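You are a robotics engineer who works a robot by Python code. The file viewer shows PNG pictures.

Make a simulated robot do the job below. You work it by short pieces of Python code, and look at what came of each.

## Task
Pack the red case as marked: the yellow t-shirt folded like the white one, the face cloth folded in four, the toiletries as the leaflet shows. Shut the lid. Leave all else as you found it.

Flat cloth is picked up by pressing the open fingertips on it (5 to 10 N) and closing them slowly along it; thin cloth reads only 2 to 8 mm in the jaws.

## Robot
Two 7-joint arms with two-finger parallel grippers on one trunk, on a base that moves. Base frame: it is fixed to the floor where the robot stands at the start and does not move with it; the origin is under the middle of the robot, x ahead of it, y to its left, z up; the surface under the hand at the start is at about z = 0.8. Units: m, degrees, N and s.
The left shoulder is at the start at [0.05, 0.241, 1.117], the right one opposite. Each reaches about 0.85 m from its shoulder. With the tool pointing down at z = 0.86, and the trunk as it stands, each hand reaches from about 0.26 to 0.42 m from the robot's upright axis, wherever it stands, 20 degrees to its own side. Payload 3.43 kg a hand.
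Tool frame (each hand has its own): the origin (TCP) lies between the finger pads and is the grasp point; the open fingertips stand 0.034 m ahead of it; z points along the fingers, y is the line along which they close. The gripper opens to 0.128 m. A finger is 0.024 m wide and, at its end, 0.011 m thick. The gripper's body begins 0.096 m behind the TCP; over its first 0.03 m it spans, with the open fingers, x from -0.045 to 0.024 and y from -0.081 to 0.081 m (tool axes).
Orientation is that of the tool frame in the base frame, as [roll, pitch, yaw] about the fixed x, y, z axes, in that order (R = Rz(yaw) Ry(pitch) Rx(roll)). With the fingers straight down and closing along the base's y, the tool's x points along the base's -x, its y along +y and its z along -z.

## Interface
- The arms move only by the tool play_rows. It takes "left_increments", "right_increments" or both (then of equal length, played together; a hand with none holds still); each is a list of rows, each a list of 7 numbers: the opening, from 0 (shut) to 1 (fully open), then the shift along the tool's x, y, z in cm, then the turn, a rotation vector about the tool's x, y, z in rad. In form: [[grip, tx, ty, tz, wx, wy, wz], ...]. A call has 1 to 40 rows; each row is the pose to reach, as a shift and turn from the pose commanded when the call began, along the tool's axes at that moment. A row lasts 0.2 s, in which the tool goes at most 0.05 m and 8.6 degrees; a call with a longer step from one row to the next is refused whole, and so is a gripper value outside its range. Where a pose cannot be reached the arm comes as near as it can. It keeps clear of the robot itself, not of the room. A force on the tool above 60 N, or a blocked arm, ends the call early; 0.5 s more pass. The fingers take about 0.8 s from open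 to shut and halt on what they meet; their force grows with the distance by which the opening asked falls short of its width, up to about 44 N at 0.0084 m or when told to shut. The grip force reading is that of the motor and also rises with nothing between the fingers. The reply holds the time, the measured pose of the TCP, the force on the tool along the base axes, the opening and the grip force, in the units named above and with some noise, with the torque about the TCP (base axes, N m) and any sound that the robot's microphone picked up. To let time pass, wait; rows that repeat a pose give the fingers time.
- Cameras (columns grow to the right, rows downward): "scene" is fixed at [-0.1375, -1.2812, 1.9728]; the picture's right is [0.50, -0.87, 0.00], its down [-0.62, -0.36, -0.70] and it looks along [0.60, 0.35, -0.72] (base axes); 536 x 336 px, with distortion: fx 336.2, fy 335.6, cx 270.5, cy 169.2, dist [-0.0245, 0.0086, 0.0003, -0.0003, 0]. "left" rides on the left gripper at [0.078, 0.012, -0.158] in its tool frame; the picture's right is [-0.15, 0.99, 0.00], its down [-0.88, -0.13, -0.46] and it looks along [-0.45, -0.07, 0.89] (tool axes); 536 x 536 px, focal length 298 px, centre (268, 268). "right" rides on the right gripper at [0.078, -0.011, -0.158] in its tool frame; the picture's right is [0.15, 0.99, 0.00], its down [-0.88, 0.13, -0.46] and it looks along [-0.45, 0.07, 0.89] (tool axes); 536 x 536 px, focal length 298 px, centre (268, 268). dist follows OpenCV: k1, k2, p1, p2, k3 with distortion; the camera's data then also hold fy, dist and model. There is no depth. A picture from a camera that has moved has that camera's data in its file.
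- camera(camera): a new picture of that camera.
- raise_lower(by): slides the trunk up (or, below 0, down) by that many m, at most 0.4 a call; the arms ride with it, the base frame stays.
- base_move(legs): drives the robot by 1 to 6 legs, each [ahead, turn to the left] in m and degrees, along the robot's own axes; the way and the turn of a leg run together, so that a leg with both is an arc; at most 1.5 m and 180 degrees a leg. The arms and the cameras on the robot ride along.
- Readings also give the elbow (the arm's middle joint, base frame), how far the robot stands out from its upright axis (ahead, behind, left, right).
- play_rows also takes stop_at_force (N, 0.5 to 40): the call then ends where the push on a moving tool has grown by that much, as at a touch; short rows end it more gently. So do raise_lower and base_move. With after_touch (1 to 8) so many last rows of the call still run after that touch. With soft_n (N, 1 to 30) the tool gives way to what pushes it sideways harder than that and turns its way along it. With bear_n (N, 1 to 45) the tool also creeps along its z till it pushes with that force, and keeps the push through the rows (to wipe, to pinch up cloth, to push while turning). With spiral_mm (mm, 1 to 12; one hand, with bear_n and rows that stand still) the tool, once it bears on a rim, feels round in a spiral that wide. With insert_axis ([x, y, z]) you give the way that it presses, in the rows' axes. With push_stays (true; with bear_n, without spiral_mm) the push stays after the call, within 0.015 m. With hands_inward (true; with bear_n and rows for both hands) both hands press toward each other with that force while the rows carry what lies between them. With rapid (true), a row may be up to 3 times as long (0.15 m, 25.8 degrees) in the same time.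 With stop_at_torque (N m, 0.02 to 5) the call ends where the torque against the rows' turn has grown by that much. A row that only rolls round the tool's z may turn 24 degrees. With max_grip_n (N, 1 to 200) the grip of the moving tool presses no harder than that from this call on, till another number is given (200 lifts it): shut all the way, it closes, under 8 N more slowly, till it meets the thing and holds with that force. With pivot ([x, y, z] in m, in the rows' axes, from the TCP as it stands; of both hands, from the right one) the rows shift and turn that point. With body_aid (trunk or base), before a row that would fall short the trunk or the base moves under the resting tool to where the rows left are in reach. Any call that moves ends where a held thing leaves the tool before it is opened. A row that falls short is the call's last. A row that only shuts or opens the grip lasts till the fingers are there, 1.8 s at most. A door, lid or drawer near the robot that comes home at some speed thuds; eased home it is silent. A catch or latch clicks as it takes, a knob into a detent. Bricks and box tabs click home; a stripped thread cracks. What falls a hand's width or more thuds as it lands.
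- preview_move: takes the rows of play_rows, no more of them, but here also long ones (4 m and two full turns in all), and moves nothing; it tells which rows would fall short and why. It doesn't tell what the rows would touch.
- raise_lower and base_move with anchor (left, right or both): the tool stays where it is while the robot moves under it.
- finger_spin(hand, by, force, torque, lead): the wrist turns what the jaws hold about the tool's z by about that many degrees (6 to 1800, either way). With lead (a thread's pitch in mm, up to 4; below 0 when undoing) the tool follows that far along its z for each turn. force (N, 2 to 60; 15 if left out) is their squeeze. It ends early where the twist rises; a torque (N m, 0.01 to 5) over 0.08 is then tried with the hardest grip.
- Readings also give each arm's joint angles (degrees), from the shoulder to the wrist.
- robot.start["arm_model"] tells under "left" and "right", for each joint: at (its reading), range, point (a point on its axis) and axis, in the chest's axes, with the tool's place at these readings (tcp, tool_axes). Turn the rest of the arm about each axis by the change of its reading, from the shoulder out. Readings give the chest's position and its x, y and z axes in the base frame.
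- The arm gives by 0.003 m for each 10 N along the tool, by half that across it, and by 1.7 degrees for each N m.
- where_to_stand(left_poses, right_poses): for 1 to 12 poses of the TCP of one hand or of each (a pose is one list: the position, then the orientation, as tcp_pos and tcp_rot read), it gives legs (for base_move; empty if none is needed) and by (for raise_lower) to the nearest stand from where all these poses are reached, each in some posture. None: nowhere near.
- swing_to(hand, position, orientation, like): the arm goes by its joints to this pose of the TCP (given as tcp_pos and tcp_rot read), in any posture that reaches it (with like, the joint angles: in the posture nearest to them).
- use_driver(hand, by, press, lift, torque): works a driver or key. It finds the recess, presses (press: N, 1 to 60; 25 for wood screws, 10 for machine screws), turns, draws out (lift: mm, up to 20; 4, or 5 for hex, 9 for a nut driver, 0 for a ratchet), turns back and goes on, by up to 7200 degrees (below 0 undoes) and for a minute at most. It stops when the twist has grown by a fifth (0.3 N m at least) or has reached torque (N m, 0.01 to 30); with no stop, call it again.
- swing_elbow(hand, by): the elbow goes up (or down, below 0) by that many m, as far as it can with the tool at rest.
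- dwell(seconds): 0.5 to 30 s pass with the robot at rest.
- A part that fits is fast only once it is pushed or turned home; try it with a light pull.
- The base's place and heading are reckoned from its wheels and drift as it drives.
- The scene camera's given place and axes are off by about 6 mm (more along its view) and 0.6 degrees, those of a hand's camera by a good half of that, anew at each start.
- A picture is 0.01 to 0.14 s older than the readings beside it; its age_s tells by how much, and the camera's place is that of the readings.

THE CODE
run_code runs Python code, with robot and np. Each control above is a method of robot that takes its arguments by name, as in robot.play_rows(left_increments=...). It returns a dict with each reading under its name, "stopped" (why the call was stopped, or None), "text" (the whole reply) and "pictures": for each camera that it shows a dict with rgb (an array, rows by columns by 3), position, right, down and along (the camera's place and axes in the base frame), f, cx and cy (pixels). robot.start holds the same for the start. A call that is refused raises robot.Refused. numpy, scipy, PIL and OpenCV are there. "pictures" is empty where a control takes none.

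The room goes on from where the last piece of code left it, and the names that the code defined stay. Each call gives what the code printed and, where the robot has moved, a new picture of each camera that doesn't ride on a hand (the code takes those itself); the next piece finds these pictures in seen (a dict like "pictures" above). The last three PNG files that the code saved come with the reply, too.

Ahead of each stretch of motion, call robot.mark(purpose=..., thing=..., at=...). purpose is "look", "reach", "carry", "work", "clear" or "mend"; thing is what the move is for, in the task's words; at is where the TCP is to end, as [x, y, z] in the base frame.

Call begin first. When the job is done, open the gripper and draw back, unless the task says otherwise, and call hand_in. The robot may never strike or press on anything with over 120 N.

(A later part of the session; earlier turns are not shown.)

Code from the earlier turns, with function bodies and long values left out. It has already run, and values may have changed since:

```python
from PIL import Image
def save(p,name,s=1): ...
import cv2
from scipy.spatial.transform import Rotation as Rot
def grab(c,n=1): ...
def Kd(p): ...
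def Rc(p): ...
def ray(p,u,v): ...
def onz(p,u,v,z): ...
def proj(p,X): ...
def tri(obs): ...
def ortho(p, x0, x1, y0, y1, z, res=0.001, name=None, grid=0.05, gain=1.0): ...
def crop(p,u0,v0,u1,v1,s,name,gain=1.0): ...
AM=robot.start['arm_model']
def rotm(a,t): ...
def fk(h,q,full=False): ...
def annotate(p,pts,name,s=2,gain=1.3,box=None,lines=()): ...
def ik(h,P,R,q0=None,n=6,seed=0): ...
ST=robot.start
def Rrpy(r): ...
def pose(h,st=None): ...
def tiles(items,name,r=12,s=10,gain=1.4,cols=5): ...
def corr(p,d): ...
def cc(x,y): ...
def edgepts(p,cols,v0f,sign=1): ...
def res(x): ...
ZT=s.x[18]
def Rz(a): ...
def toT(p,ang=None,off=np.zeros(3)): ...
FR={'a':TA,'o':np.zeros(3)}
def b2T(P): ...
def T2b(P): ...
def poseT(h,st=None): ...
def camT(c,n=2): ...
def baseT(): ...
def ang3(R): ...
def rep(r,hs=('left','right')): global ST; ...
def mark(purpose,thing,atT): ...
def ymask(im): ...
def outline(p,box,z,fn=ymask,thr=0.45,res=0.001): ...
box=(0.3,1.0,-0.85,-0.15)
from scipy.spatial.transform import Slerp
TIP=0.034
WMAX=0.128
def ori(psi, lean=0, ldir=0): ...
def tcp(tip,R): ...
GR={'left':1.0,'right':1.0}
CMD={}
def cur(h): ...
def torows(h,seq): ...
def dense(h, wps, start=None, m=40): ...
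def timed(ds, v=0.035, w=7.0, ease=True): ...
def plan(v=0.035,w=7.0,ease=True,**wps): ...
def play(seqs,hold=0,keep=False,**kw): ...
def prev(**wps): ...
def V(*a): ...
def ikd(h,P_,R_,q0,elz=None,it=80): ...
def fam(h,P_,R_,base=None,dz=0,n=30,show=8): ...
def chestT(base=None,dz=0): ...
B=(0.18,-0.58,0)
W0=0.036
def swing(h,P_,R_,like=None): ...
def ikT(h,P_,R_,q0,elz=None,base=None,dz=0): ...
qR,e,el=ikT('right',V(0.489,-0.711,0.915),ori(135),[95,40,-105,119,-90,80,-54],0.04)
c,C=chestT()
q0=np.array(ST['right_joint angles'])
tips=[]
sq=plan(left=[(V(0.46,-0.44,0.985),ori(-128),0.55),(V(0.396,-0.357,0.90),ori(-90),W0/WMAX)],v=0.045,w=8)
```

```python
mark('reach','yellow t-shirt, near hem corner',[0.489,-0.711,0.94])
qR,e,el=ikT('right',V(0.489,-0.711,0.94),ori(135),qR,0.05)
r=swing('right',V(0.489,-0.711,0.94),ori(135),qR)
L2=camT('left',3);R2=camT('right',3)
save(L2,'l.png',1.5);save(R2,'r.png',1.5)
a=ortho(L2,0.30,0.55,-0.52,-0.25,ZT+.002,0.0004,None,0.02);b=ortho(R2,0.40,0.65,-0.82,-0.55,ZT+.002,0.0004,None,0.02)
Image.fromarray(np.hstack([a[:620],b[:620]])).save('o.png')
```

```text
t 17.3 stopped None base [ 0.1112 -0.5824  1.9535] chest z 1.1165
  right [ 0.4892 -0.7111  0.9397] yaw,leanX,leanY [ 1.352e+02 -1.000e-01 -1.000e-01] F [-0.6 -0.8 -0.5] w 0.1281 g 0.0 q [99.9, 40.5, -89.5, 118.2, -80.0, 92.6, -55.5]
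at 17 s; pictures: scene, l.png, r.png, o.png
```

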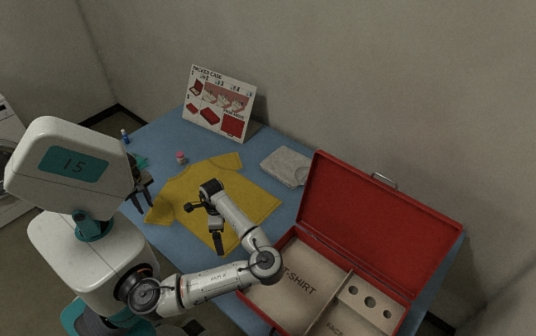

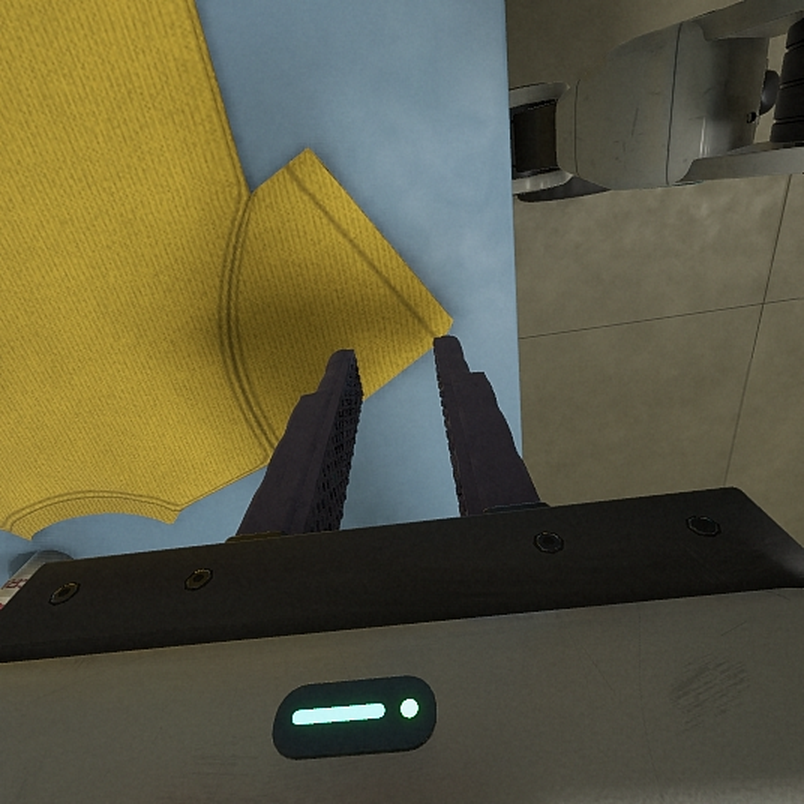

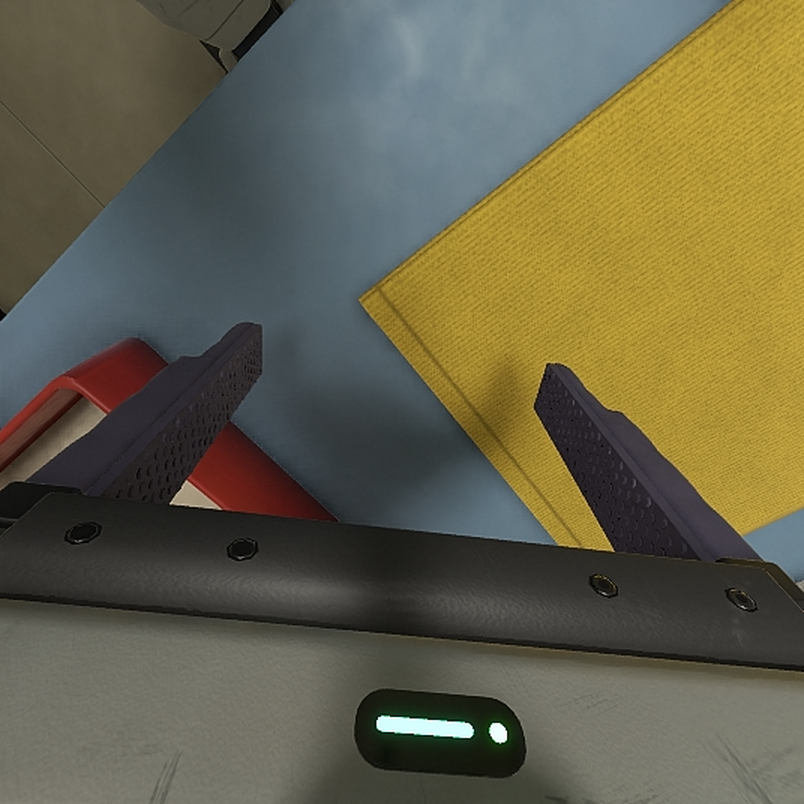

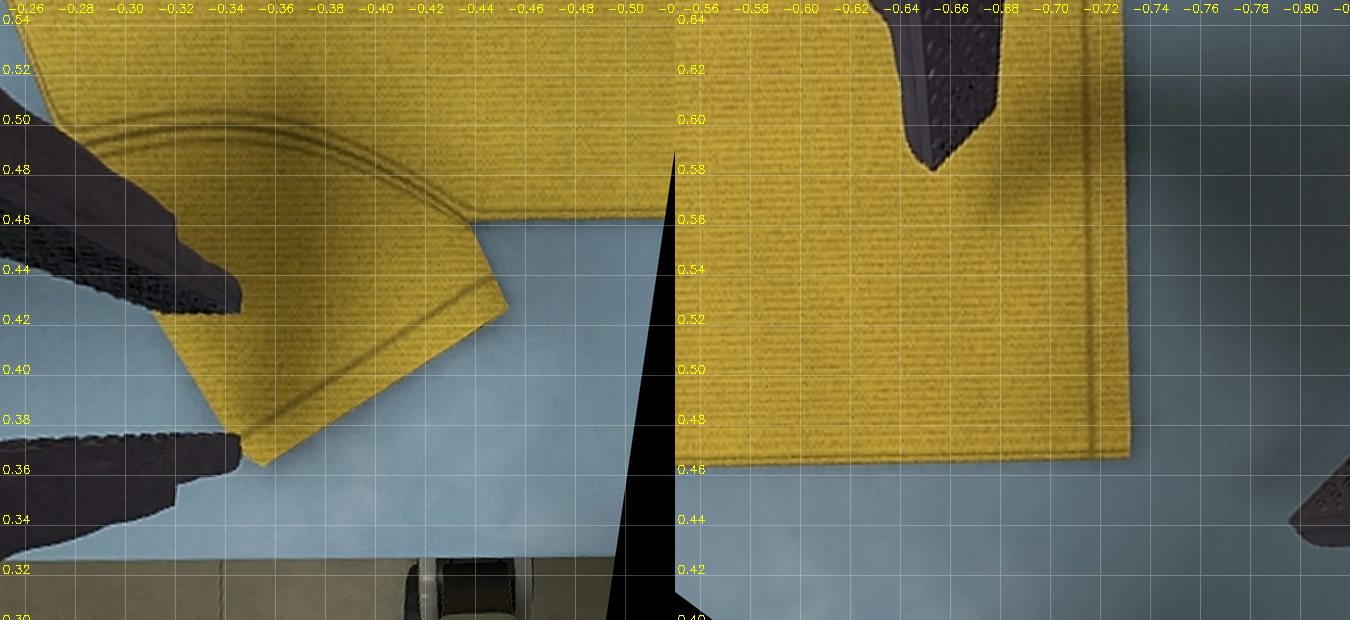

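```python
def pinch(spec,w0,force=8,hold=4,step=0.005,tail=4,**kw):
    # spec: hand -> (P,R,d): d = shift of the TCP per unit of half closing (keeps one finger still)
    seqs={}
    for h,(P_,R_,d) in spec.items():
        w=w0[h] if isinstance(w0,dict) else w0
        s=[(P_,R_,w/WMAX)]*hold; wm=max(w0.values()) if isinstance(w0,dict) else w0
        n=int(np.ceil((wm-0.012)/step)); ws=list(np.linspace(w,0.013,n+1)[1:])+[0]*tail
        wl=[w]+ws
        for i,x in enumerate(ws):
            xa=max(wl[i],0.004) if i<=n else 0.004   # the arm is one row behind, as the fingers lag
            if i==n+1: xa=0.006
            s.append((P_+np.array(d,float)*(w-xa)/2,R_,x/WMAX))
        seqs[h]=s
    return play(seqs,bear_n=force,**kw)
mark('reach','yellow t-shirt, near side',[0.395,-0.358,0.836])
PL=V(0.395,-0.358,ZT+TIP+0.005);PR=V(0.489,-0.710,ZT+TIP+0.005)
r=play(plan(left=[(PL,ori(-90),W0/WMAX)],right=[(PR+[0,0,0.03],ori(135),W0/WMAX),(PR,ori(135),W0/WMAX)],v=0.025),hold=1,keep=True)
mark('work','yellow t-shirt, pinch near side',[0.41,-0.358,0.835])
r=pinch({'left':(PL,ori(-90),(1,0,0)),'right':(PR,ori(135),(.707,.707,0))},W0)
L3=camT('left',2);R3=camT('right',2)
crop(L3,120,100,420,340,3,'l.png',1.3);crop(R3,120,100,420,340,3,'r.png',1.3)
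```

```text
t 18.9 stopped None base [ 0.1112 -0.5824  1.9535] chest z 1.1166
  left [ 0.3952 -0.3575  0.8391] yaw,leanX,leanY [-89.9  -0.2   0.3] F [-0.1 -0.5 -0.7] w 0.035 g 0.0 q [93.8, 61.1, -104.6, 139.6, -97.2, 81.7, -12.8]
  right [ 0.4886 -0.71    0.8384] yaw,leanX,leanY [ 1.347e+02  1.000e-01 -0.000e+00] F [-0.4 -0.8  0.1] w 0.0357 g 0.1 q [88.6, 40.4, -96.8, 119.1, -94.8, 83.8, -53.8]
  >> left joints allow a turn about the tool's z of: [160.0, -180.0]
  >> right joints allow a turn about the tool's z of: [230.0, -110.0]
   err left [0.2 0.5 0.3] mm 0.4 deg; rows 7
   err right [-0.4 -0.  -0.4] mm 0.4 deg; rows 7
t 22.1 stopped None base [ 0.1112 -0.5824  1.9535] chest z 1.1166
  left [ 0.4094 -0.3583  0.8364] yaw,leanX,leanY [-90.1  -0.2   0. ] F [-1.9  0.   6.8] w 0.0028 g 44.3 q [93.1, 60.0, -104.1, 136.4, -97.0, 81.1, -15.2]
  right [ 0.4998 -0.699   0.8363] yaw,leanX,leanY [1.347e+02 2.000e-01 1.000e-01] F [-2.6 -4.5  7.7] w 0.0038 g 6.6 q [88.2, 37.7, -96.5, 115.6, -94.8, 83.7, -54.6]
  >> left joints allow a turn about the tool's z of: [150.0, -180.0]
  >> right joints allow a turn about the tool's z of: [230.0, -110.0]
   err left [-1.6 -0.3 -2.4] mm 0.2 deg; rows 13
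   err right [-0.5 -0.3 -2.5] mm 0.4 deg; rows 13
at 22 s; pictures: scene, l.png, r.png
```

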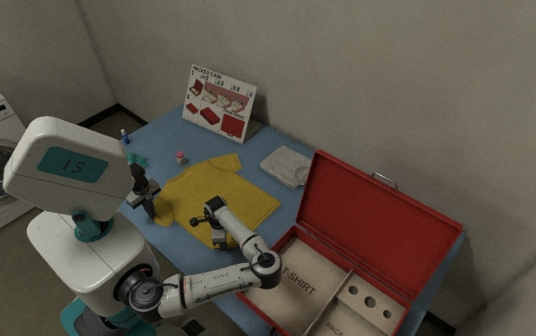

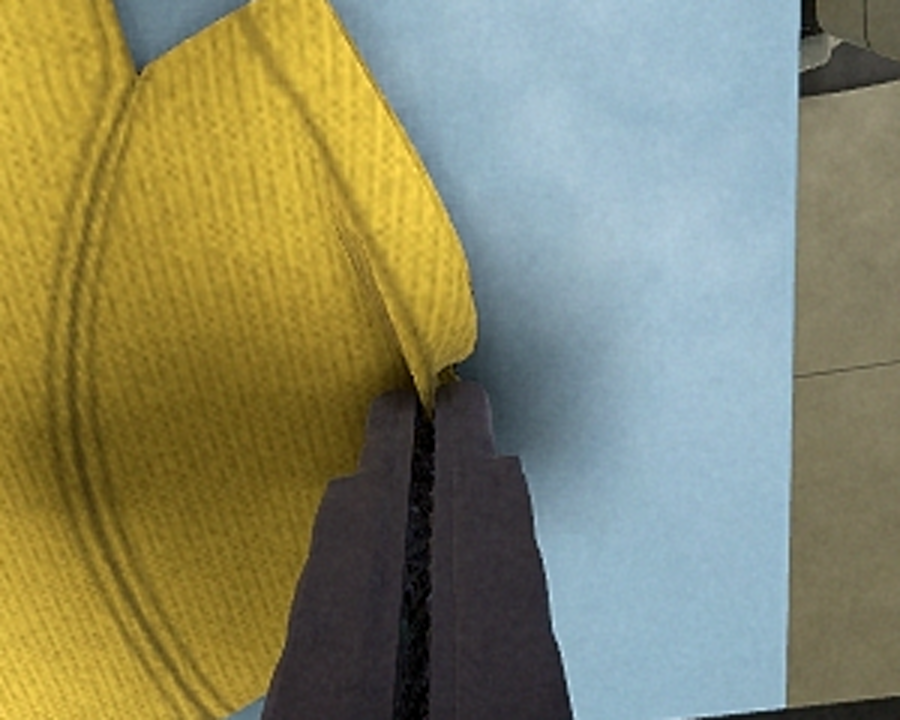

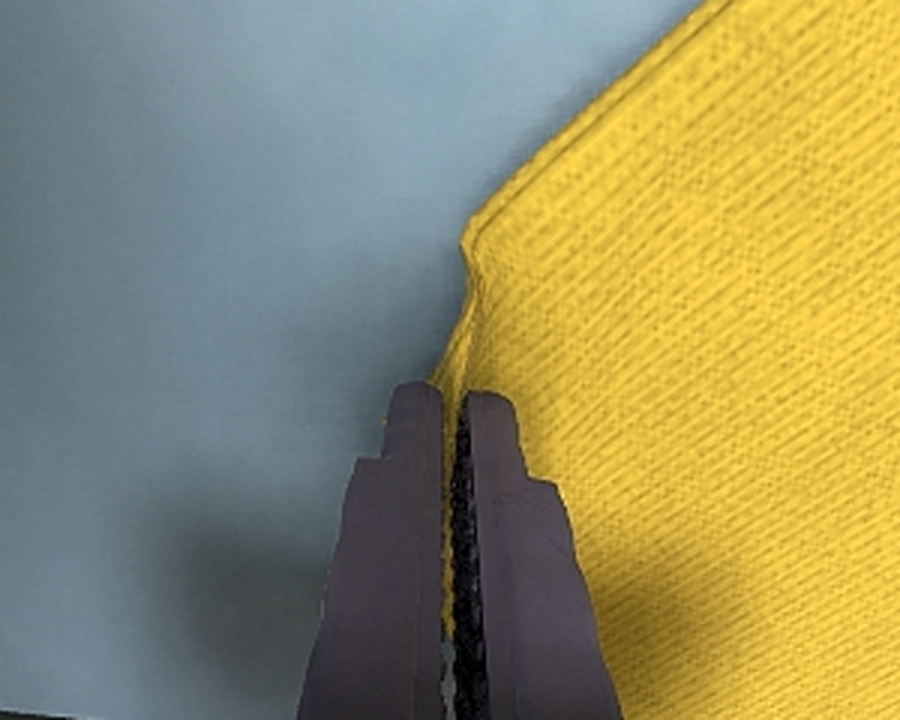

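```python
def arc(P0,P1,h,R0_,R1_,n=10,g=0,rot=(0,1)):
    out=[];sl=Slerp([0,1],Rot.from_matrix([R0_,R1_]))
    for t in np.linspace(0,1,n+1)[1:]:
        a=np.pi*t;s=(1-np.cos(a))/2;R_=sl(np.clip((t-rot[0])/(rot[1]-rot[0]),0,1)).as_matrix()
        out.append((tcp(P0+(P1-P0)*s+V(0,0,h*np.sin(a)),R_),R_,g))
    return out
def tipof(h):
    P_,R_=poseT(h);return P_+R_[:,2]*TIP
for h in('left','right'):
    P_,R_=poseT(h);CMD[h]=(P_-[0,0,0.002],R_)
aL=arc(tipof('left'),V(0.676,-0.358,0.818),0.10,ori(-90),ori(-90,12,180))
aR=arc(tipof('right'),V(0.600,-0.699,0.816),0.036,ori(135),ori(45,12,180),rot=(0.1,1))
sq=plan(left=aL,right=aR,v=0.022,w=7)
print(prev(**sq),len(sq['left']))
mark('work','yellow t-shirt, fold near side in',aL[-1][0])
r=play(sq,hold=2)
L4=camT('left',2);R4=camT('right',2);S4=camT('scene',6)
save(L4,'l.png',1.6);save(R4,'r.png',1.6);crop(S4,120,120,320,290,5,'s.png',1.4)
```

```text
every row is in reach 19
t 26.4 stopped None base [ 0.1112 -0.5824  1.9535] chest z 1.1168
  left [ 0.6836 -0.3565  0.8495] yaw,leanX,leanY [-89.9 -11.6   0.2] F [-0.3 -0.9 -0.4] w 0.0024 g 43.5 q [89.5, 18.1, -98.4, 44.0, -79.7, 94.4, -66.0]
  right [ 0.6075 -0.698   0.8472] yaw,leanX,leanY [ 45.9 -12.1  -0. ] F [ 0.2 -0.4  1.3] w 0.0038 g 7.0 q [88.8, 24.2, -95.4, 75.2, -79.9, 91.4, 7.1]
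  >> left joints allow a turn about the tool's z of: [100.0, -240.0]
  >> right joints allow a turn about the tool's z of: [170.0, -180.0]
   err left [ 0.5  1.5 -1.8] mm 0.5 deg; rows 21
   err right [ 0.4  1.  -2.1] mm 0.2 deg; rows 21
at 26 s; pictures: scene, l.png, r.png, s.png
```

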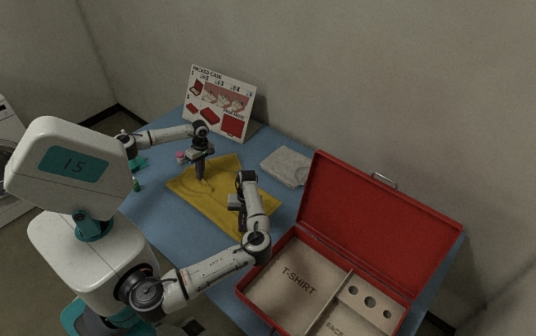

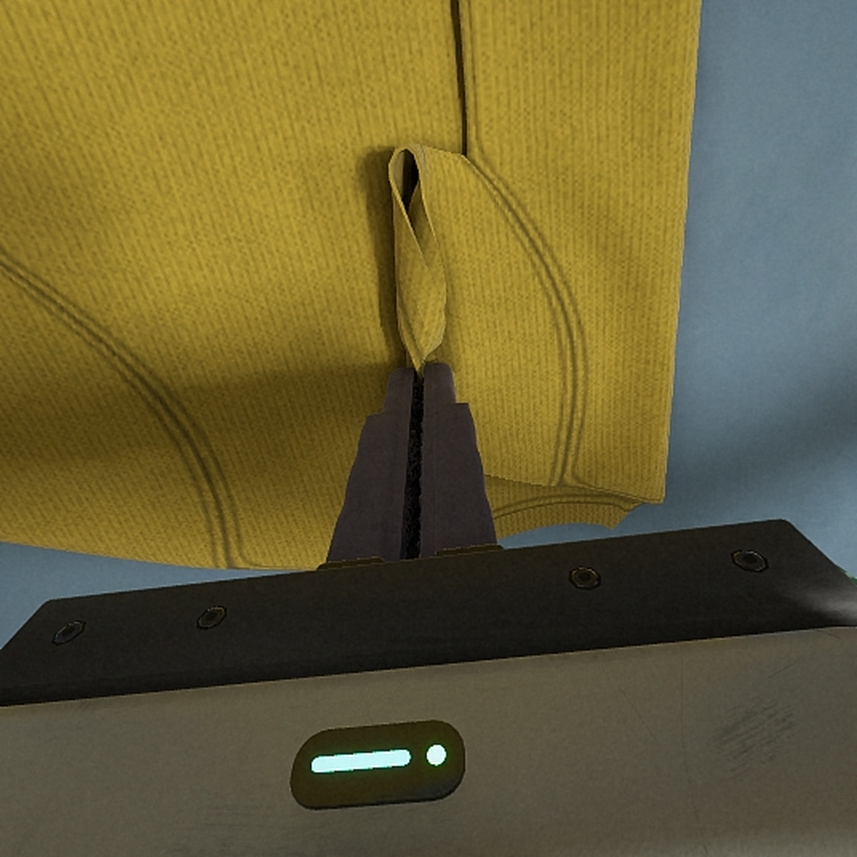

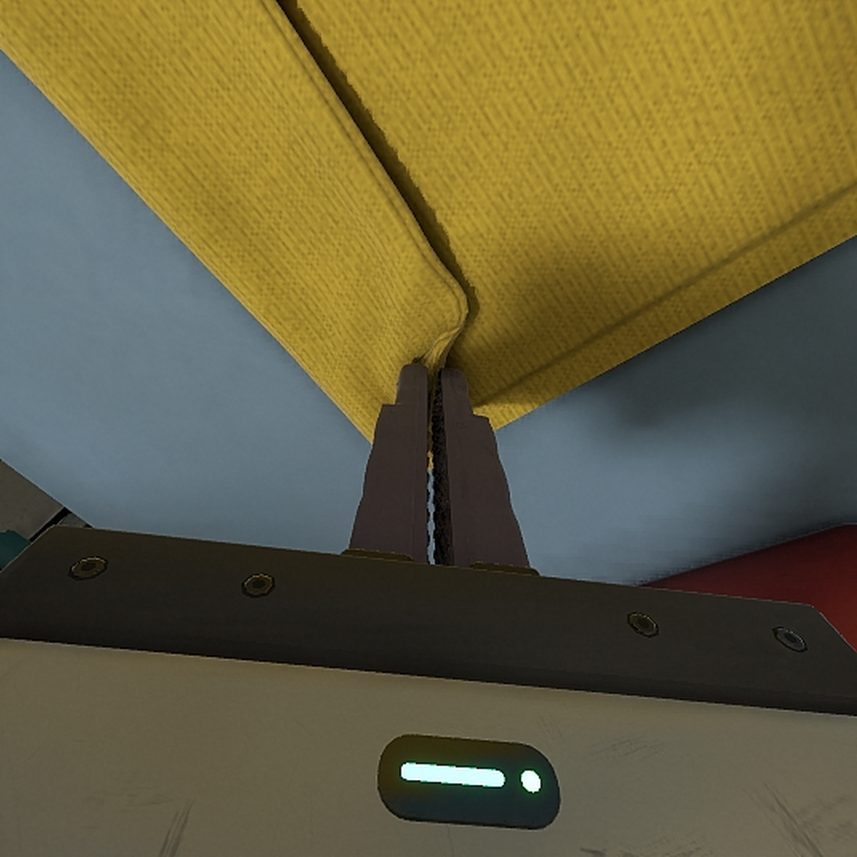

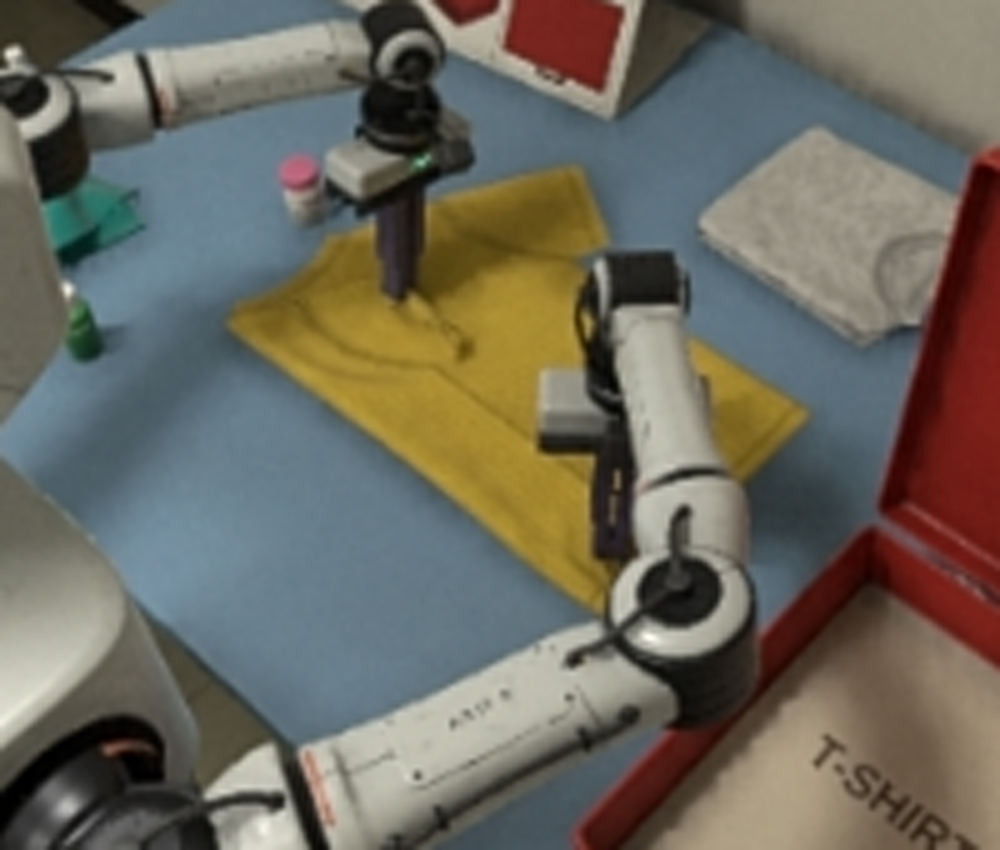

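```python
a=ortho(L4,0.50,0.80,-0.55,-0.2,ZT+.006,0.0005,None,0.02,1.2);b=ortho(R4,0.50,0.80,-0.80,-0.45,ZT+.006,0.0005,None,0.02,1.2)
Image.fromarray(np.hstack([a[:600],b[:600]])).save('o.png')
ortho(S4,0.4,1.15,-0.9,-0.1,ZT+.004,0.0008,'os.png',0.05,1.5);
```

```text
at 26 s; pictures: o.png, os.png
```

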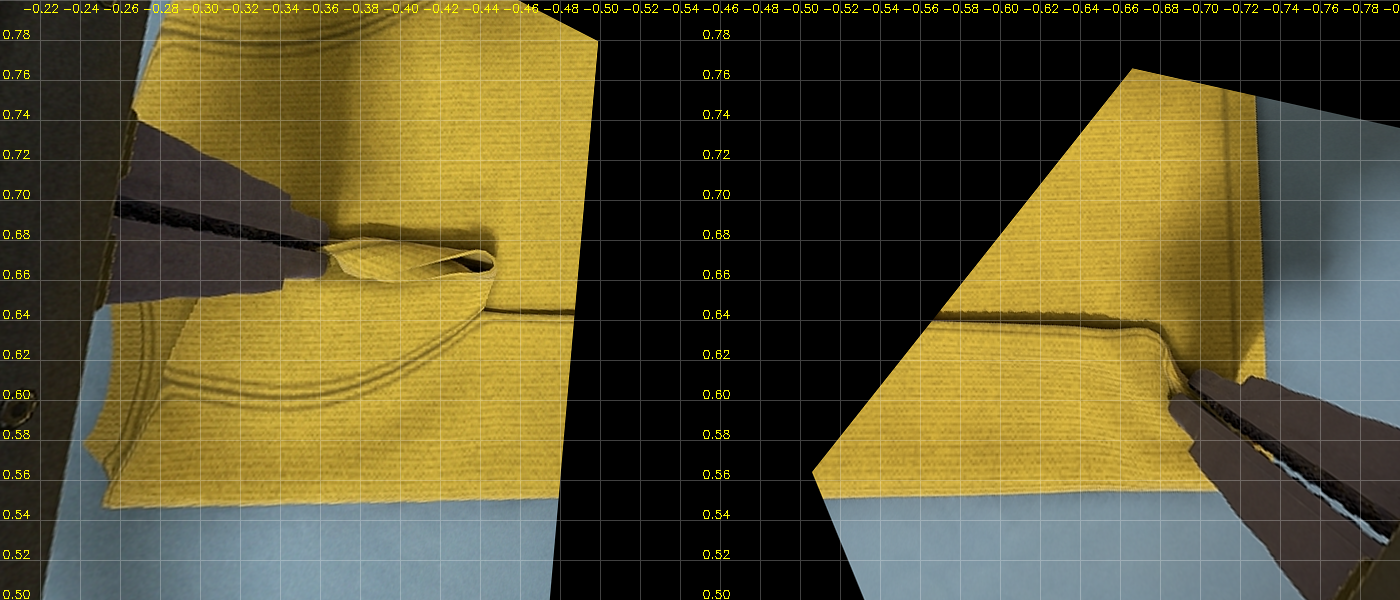

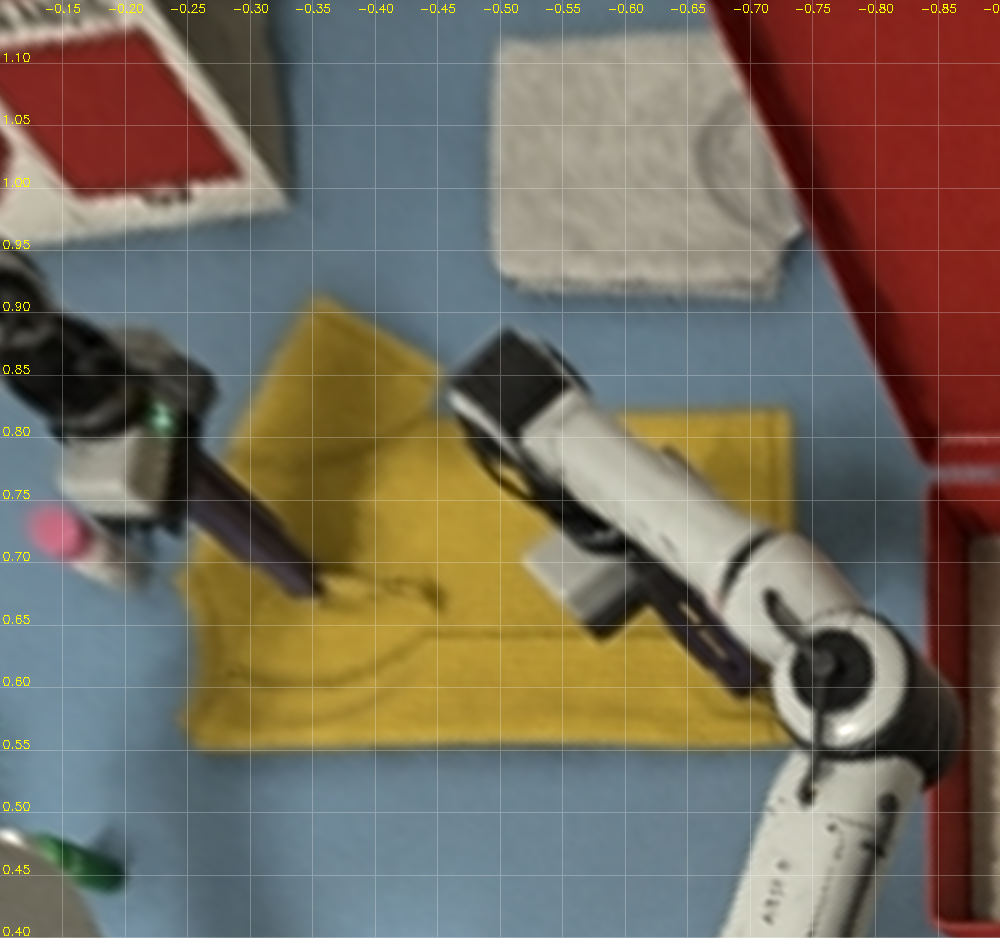

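```python
g=0.016/WMAX
tl=tipof('left');tr=tipof('right')
def wp(tip,R_,w): return (tcp(tip,R_),R_,w/WMAX)
sL=[cur('left')+(g,)];sR=[cur('right')+(g,)]
GR['left']=GR['right']=g
sq=plan(left=[wp([0.70,-0.357,0.812],ori(-90,4,180),0.016),wp([0.735,-0.357,0.810],ori(-90,3,0),0.016),wp([0.752,-0.357,0.835],ori(-90,6,0),0.025),wp([0.76,-0.357,0.885],ori(-90,8,0),W0)],
        right=[wp([0.618,-0.711,0.811],ori(45,4,180),0.016),wp([0.645,-0.733,0.810],ori(45,2,0),0.016),wp([0.665,-0.74,0.835],ori(45,4,0),0.025),wp([0.70,-0.725,0.885],ori(45,6,0),W0)],v=0.016)
sq={'left':sL+sq['left'],'right':sR+sq['right']}
print(prev(**sq),len(sq['left']))
mark('clear','yellow t-shirt, near side',sq['left'][-1][0])
r=play(sq)
L5=camT('left',2);R5=camT('right',2);S5=camT('scene',6)
save(L5,'l.png',1.6);save(R5,'r.png',1.6);crop(S5,120,120,320,290,5,'s.png',1.4)
```

```text
every row is in reach 12
t 29.8 stopped None base [ 0.1112 -0.5824  1.9535] chest z 1.1168
  left [ 0.7566 -0.3566  0.9184] yaw,leanX,leanY [-89.8   7.6   0. ] F [ 0.1 -0.3 -1.9] w 0.0357 g 0.1 q [96.1, 19.8, -96.4, 47.2, -86.1, 83.9, -64.3]
  right [ 0.6966 -0.7251  0.9186] yaw,leanX,leanY [45.4  5.7 -0.1] F [-0.1 -1.2  0.6] w 0.0357 g 0.1 q [96.1, 25.9, -93.4, 71.7, -88.8, 87.3, 2.2]
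  >> left joints allow a turn about the tool's z of: [100.0, -240.0]
  >> right joints allow a turn about the tool's z of: [170.0, -170.0]
   err left [ 1.3  0.4 -0.3] mm 0.4 deg; rows 12
   err right [ 0.1 -0.1 -0.2] mm 0.4 deg; rows 12
at 30 s; pictures: scene, l.png, r.png, s.png
```

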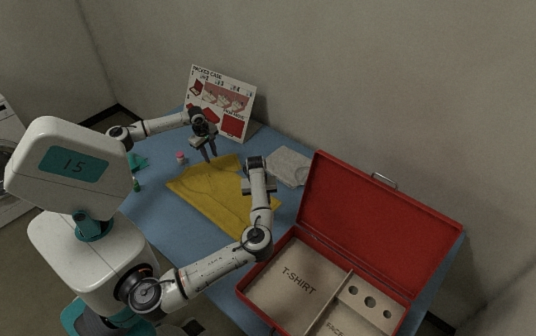

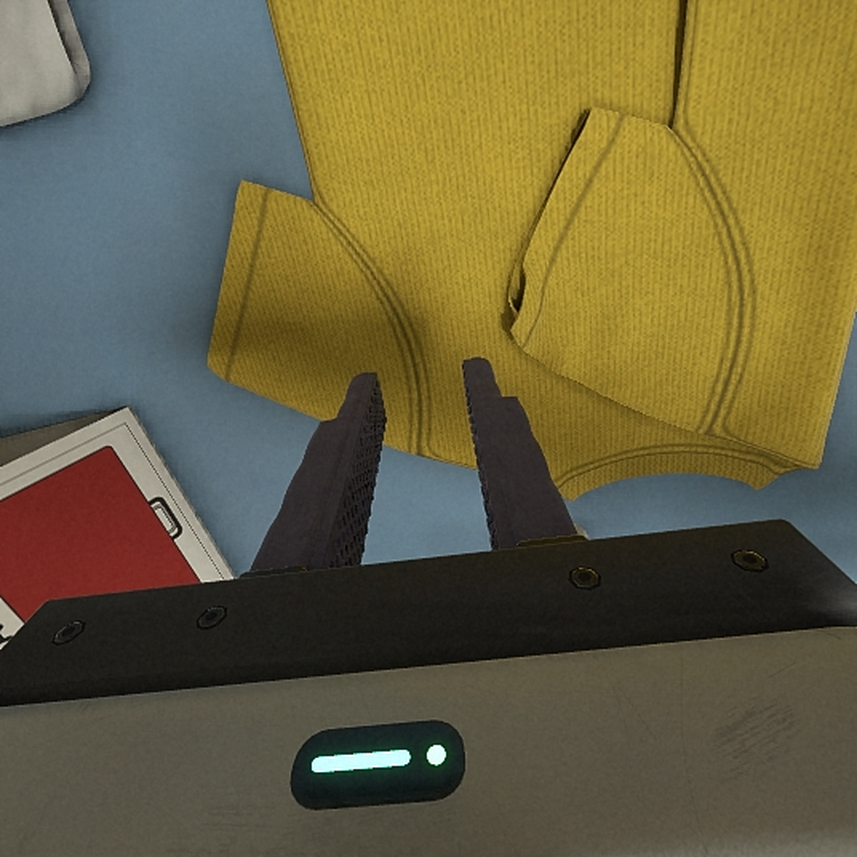

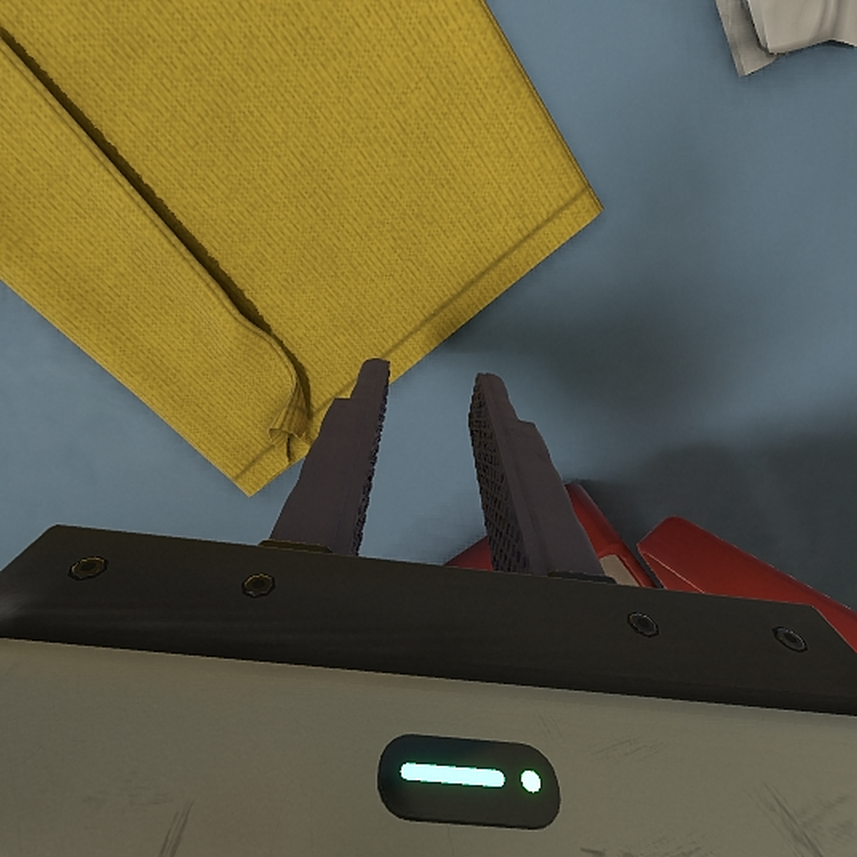

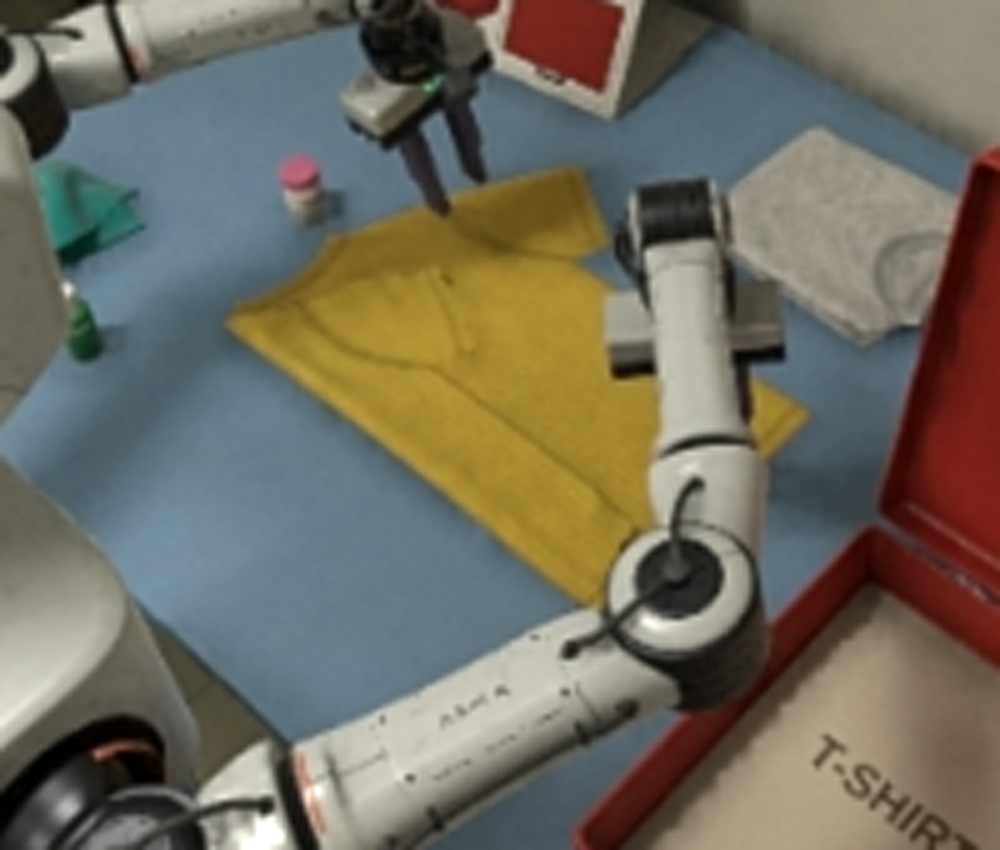

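```python
a=ortho(L5,0.52,1.0,-0.58,-0.2,ZT+.003,0.0006,None,0.05,1.2);b=ortho(R5,0.52,1.0,-0.83,-0.45,ZT+.003,0.0006,None,0.05,1.2)
Image.fromarray(np.hstack([a[:800],b[:800]])).save('o.png')
crop(R5,130,190,250,320,7,'r.png',1.3)
for z in (0.65,0.7,0.75,0.8): print(z,onz(L2,517,70,z),onz(L2,500,5,z))
crop(L2,330,0,536,160,5,'l.png',1.8)
for p in (L5,R5):
    c,f=outline(p,box,ZT+0.002);print(np.round(f(cv2.approxPolyDP(c,2,True)),4).tolist())
```

```text
0.65 [ 0.09289653 -0.44024888  0.65      ] [ 0.12389601 -0.50308845  0.65      ]
0.7 [ 0.12835246 -0.4394599   0.7       ] [ 0.15554545 -0.49458326  0.7       ]
0.75 [ 0.1638084  -0.43867091  0.75      ] [ 0.18719489 -0.48607807  0.75      ]
0.8 [ 0.19926433 -0.43788193  0.8       ] [ 0.21884433 -0.47757288  0.8       ]
[[0.915, -0.354], [0.915, -0.35], [0.907, -0.341], [0.848, -0.306], [0.838, -0.309], [0.822, -0.334], [0.817, -0.337], [0.808, -0.336], [0.805, -0.329], [0.805, -0.303], [0.811, -0.287], [0.755, -0.264], [0.75, -0.265], [0.752, -0.336], [0.747, -0.34], [0.739, -0.339], [0.734, -0.333], [0.731, -0.316], [0.723, -0.313], [0.717, -0.304], [0.702, -0.251], [0.696, -0.239], [0.69, -0.234], [0.672, -0.245], [0.645, -0.252], [0.613, -0.252], [0.593, -0.247], [0.575, -0.238], [0.566, -0.247], [0.546, -0.253], [0.548, -0.351], [0.576, -0.473], [0.58, -0.476], [0.819, -0.518], [0.82, -0.436], [0.858, -0.449]]
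[[0.825, -0.725], [0.821, -0.616], [0.649, -0.495], [0.551, -0.563], [0.555, -0.736], [0.605, -0.737], [0.638, -0.72], [0.651, -0.724], [0.668, -0.713], [0.676, -0.715], [0.682, -0.722], [0.674, -0.73], [0.676, -0.732]]
at 30 s; pictures: o.png, r.png, l.png
```

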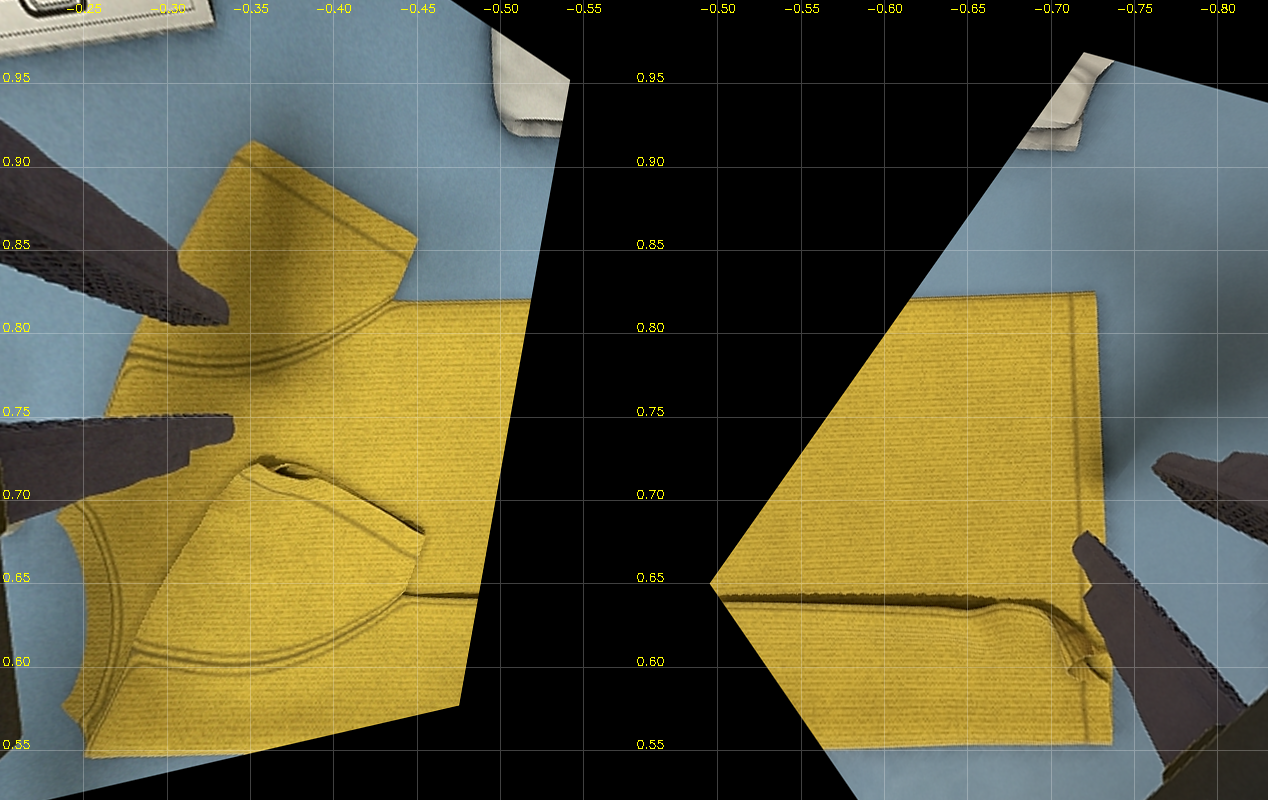

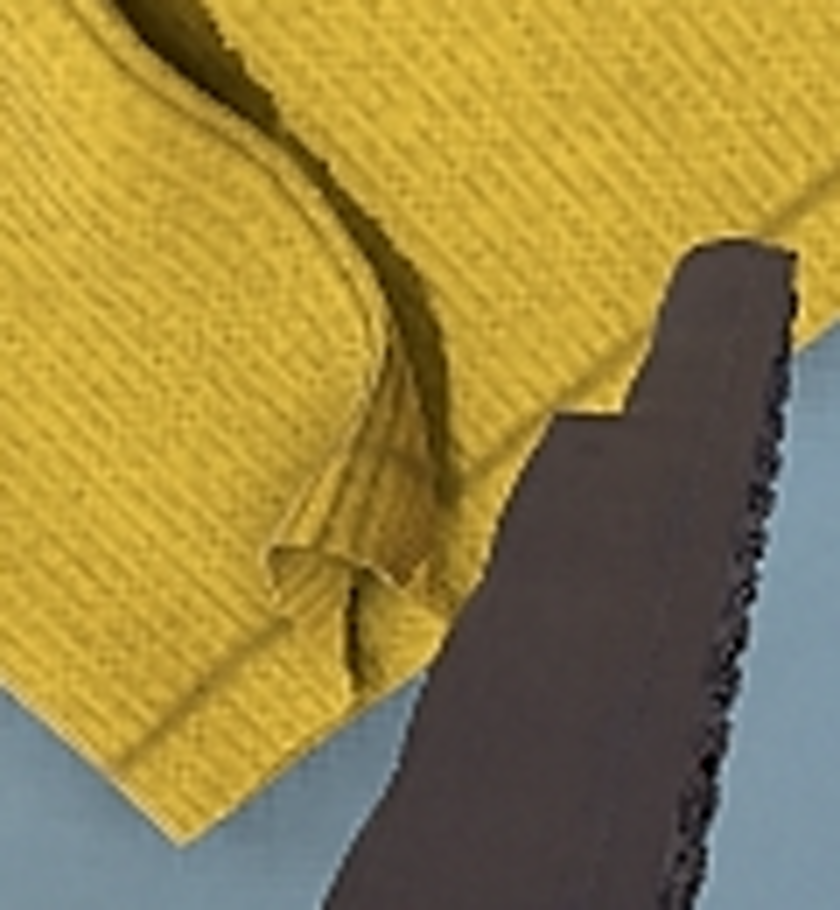

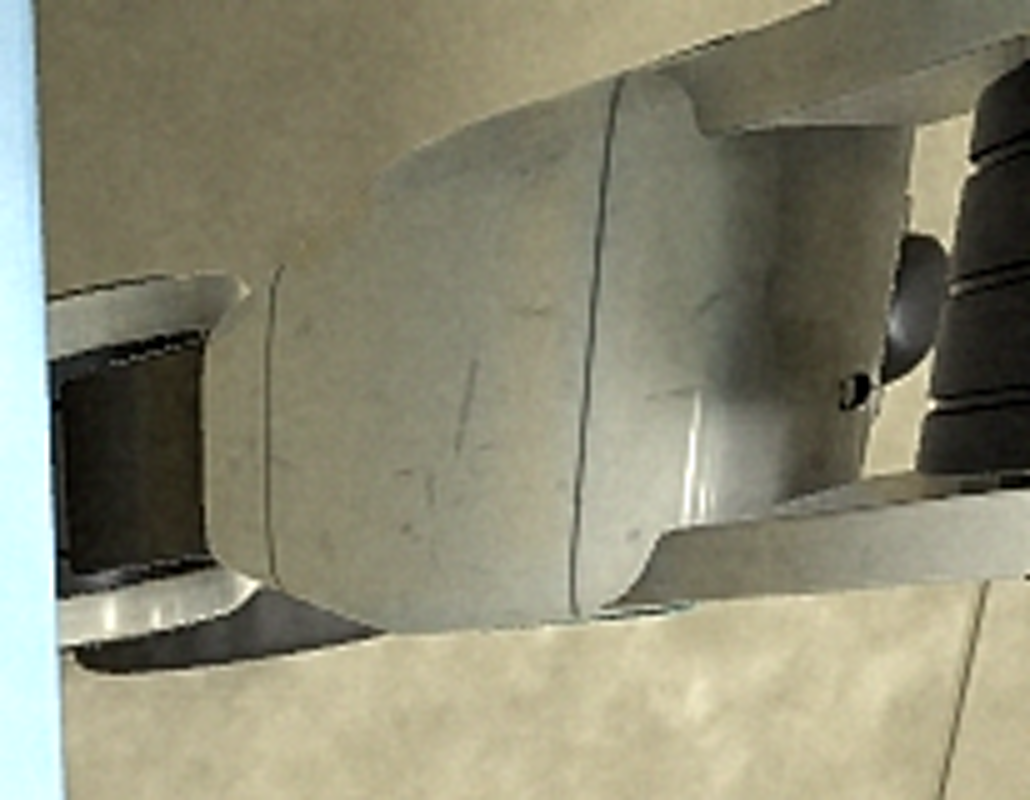

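```python
c,f=outline(L3,box,ZT+0.002);print(np.round(f(cv2.approxPolyDP(c,2,True)),4).tolist())
B=(0.184,-0.592,-16)
qL=ST['left_joint angles'];qR=ST['right_joint angles']
print(ikT('left',V(0.885,-0.356,0.836),ori(-90),qL,0.0,B))
print(ikT('right',tcp([0.804,-0.706,0.804],ori(45,18,45)),ori(45,18,45),qR,0.0,B))
print(ikT('left',*poseT('left'),qL,0.03,B));print(ikT('right',*poseT('right'),qR,0.03,B))
mark('reach','yellow t-shirt, far side',[0.885,-0.356,0.87])
r=rep(robot.base_move(legs=[[0.075,-18]],anchor='both'))
```

```text
[[0.672, -0.245], [0.662, -0.249], [0.658, -0.247], [0.633, -0.263], [0.522, -0.262], [0.519, -0.267], [0.464, -0.292], [0.437, -0.348], [0.429, -0.351], [0.421, -0.368], [0.413, -0.368], [0.41, -0.362], [0.397, -0.38], [0.399, -0.403], [0.418, -0.45], [0.452, -0.44], [0.456, -0.442], [0.457, -0.496], [0.515, -0.505], [0.52, -0.503]]
(array([  91.04805514,   36.25167333, -106.44189875,   39.0488815 ,
        -77.05620107,   80.76806161,  -72.36972793]), np.float64(3.831720800819846e-05), array([ 0.31137372,  0.40903762, -0.00086149]))
(array([  91.10595688,   -4.44692787, -109.49130881,   40.22420968,
        -67.81153774,   61.35810252,  -20.33400537]), np.float64(3.493741537173767e-05), array([ 0.35768989, -0.19811885, -0.00066529]))
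(array([ 103.37949368,   66.17506255, -100.64556416,   98.48896302,
        -90.11002751,   85.72899649,  -41.82081041]), np.float64(1.0769128899841077e-05), array([0.19014903, 0.51682806, 0.02956345]))
(array([ 95.61787855,   6.13333882, -91.57576781,  70.4570669 ,
       -88.70486234,  87.27819343,   3.14974693]), np.float64(2.5274024301343705e-05), array([ 0.35895419, -0.25422788,  0.02992475]))
t 35.2 stopped stopped in leg 1: the robot was blocked (the scanner: something stands in the base's way); the commanded pose is now the measured one base [  0.1769  -0.5911 -14.7465] chest z 1.1163
  left [ 0.7567 -0.3581  0.9182] yaw,leanX,leanY [-90.    7.6  -0. ] F [-0.4 -0.2 -3. ] w 0.0357 g 0.1 q [102.1, 62.5, -99.6, 94.9, -89.9, 85.5, -43.2]
  right [ 0.6958 -0.7261  0.9183] yaw,leanX,leanY [45.1  5.7 -0. ] F [-2.1 -2.4 -1.3] w 0.0357 g 0.0 q [95.7, 7.4, -91.8, 70.0, -88.6, 87.1, 3.0]
  >> stops so far: 1
  >> stopped in leg 1: the robot was blocked (the scanner: something stands in the base's way); the commanded pose is now the measured one
at 35 s; pictures: scene
```

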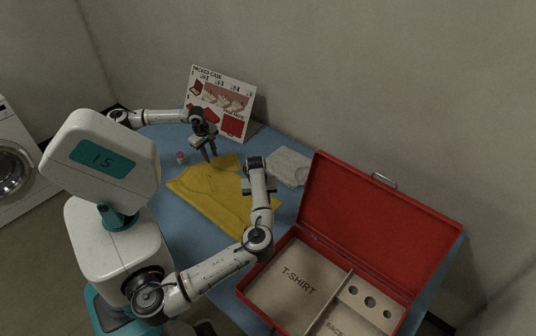

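```python
L6=camT('left',2);R6=camT('right',2)
for p in (L6,R6):
    c,f=outline(p,box,ZT+0.002);print(np.round(f(cv2.approxPolyDP(c,2,True)),4).tolist())
for x in (0.885,0.88,0.875,0.87):
    print(x,prev(left=[(V(0.85,-0.356,0.88),ori(-90),.3),(V(x,-0.356,0.85),ori(-90),.3),(V(x,-0.356,0.834),ori(-90),.3)]))
for ln in (10,14,18):
    R_=ori(45,ln,45);print(ln,prev(right=[wp([0.78,-0.71,0.85],R_,0.03),wp([0.804,-0.706,0.802],R_,0.03)]))
```

```text
[[0.915, -0.354], [0.908, -0.343], [0.848, -0.308], [0.836, -0.314], [0.822, -0.336], [0.816, -0.339], [0.808, -0.338], [0.805, -0.306], [0.81, -0.287], [0.752, -0.264], [0.752, -0.336], [0.747, -0.341], [0.739, -0.34], [0.735, -0.336], [0.73, -0.315], [0.722, -0.313], [0.718, -0.306], [0.703, -0.252], [0.697, -0.239], [0.691, -0.235], [0.667, -0.248], [0.643, -0.253], [0.603, -0.251], [0.588, -0.246], [0.576, -0.238], [0.564, -0.249], [0.546, -0.254], [0.548, -0.351], [0.577, -0.476], [0.819, -0.52], [0.819, -0.439], [0.822, -0.436], [0.857, -0.45]]
[[0.824, -0.726], [0.821, -0.617], [0.652, -0.496], [0.551, -0.563], [0.554, -0.735], [0.604, -0.737], [0.638, -0.72], [0.649, -0.725], [0.667, -0.714], [0.673, -0.714], [0.679, -0.719], [0.68, -0.724], [0.674, -0.731]]
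0.885 every row is in reach
0.88 every row is in reach
0.875 every row is in reach
0.87 every row is in reach
10 right hand would fall short: row 2 (row 2: the arm would meet the robot's body; short by 0.013 m and 0.0 degrees; no clear posture reaches the last pose from here; it does with the base 0.1 m ahead and 0.0 to the left; it does with the tool turned by [-3.0, -15.0, -2.0] degrees about the base axes; with body_aid the robot looks for a place from which the rows are in reach)
14 every row is in reach
18 every row is in reach
at 35 s; pictures: scene
```

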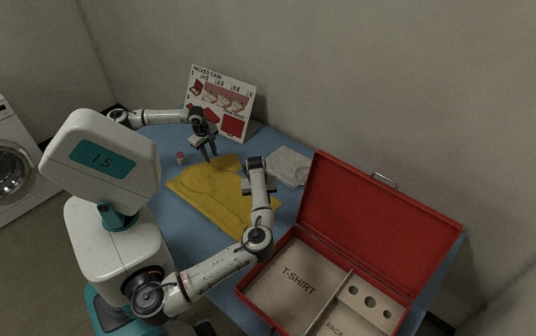

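```python
RL=ori(-90);RR=ori(45,17,45);WR=0.034
tL=V(0.882,-0.356,0.8055);tR=V(0.808,-0.702,0.809)
sq=plan(left=[wp([0.84,-0.356,0.865],ori(-90,3,0),W0),wp(tL+[-0.002,0,0.02],RL,W0),wp(tL,RL,W0)],right=[wp([0.765,-0.712,0.865],ori(45,12,35),WR),wp(tR+[-0.004,-0.004,0.02],RR,WR),wp(tR,RR,WR)],v=0.028)
print(prev(**sq))
r=play(sq,hold=1,keep=True)
L7=camT('left',2);R7=camT('right',2)
def fingers(h,w=None):
    P_,R_=poseT(h);w=ST[h+'_width'] if w is None else w
    return [[P_+R_@V(x,s*y,TIP) for x,y in ((.012,w/2),(-.012,w/2),(-.012,w/2+.011),(.012,w/2+.011),(.012,w/2))] for s in(-1,1)]
annotate(L7,[],'l.png',3,1.3,(120,100,420,340),fingers('left'));annotate(R7,[],'r.png',3,1.3,(120,100,420,340),fingers('right'))
```

```text
every row is in reach
t 37.6 stopped None base [  0.1769  -0.5911 -14.7465] chest z 1.1163
  left [ 0.8822 -0.3561  0.8394] yaw,leanX,leanY [-90.2   0.    0.1] F [-0.3 -0.9 -0.6] w 0.0357 g 0.0 q [88.1, 31.1, -97.8, 31.0, -83.4, 84.1, -75.8]
  right [ 0.8011 -0.7089  0.842 ] yaw,leanX,leanY [45.  12.1 11.9] F [-3.3 -0.5 -1.7] w 0.0357 g 0.1 q [84.4, -6.0, -88.4, 33.1, -88.7, 70.6, -21.6]
  >> left joints allow a turn about the tool's z of: [90.0, -250.0]
  >> right joints allow a turn about the tool's z of: [190.0, -150.0]
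  >> stops so far: 1
   err left [ 0.2 -0.1 -0.1] mm 0.3 deg; rows 9
   err right [0.1 0.1 0.5] mm 0.2 deg; rows 9
at 38 s; pictures: scene, l.png, r.png
```

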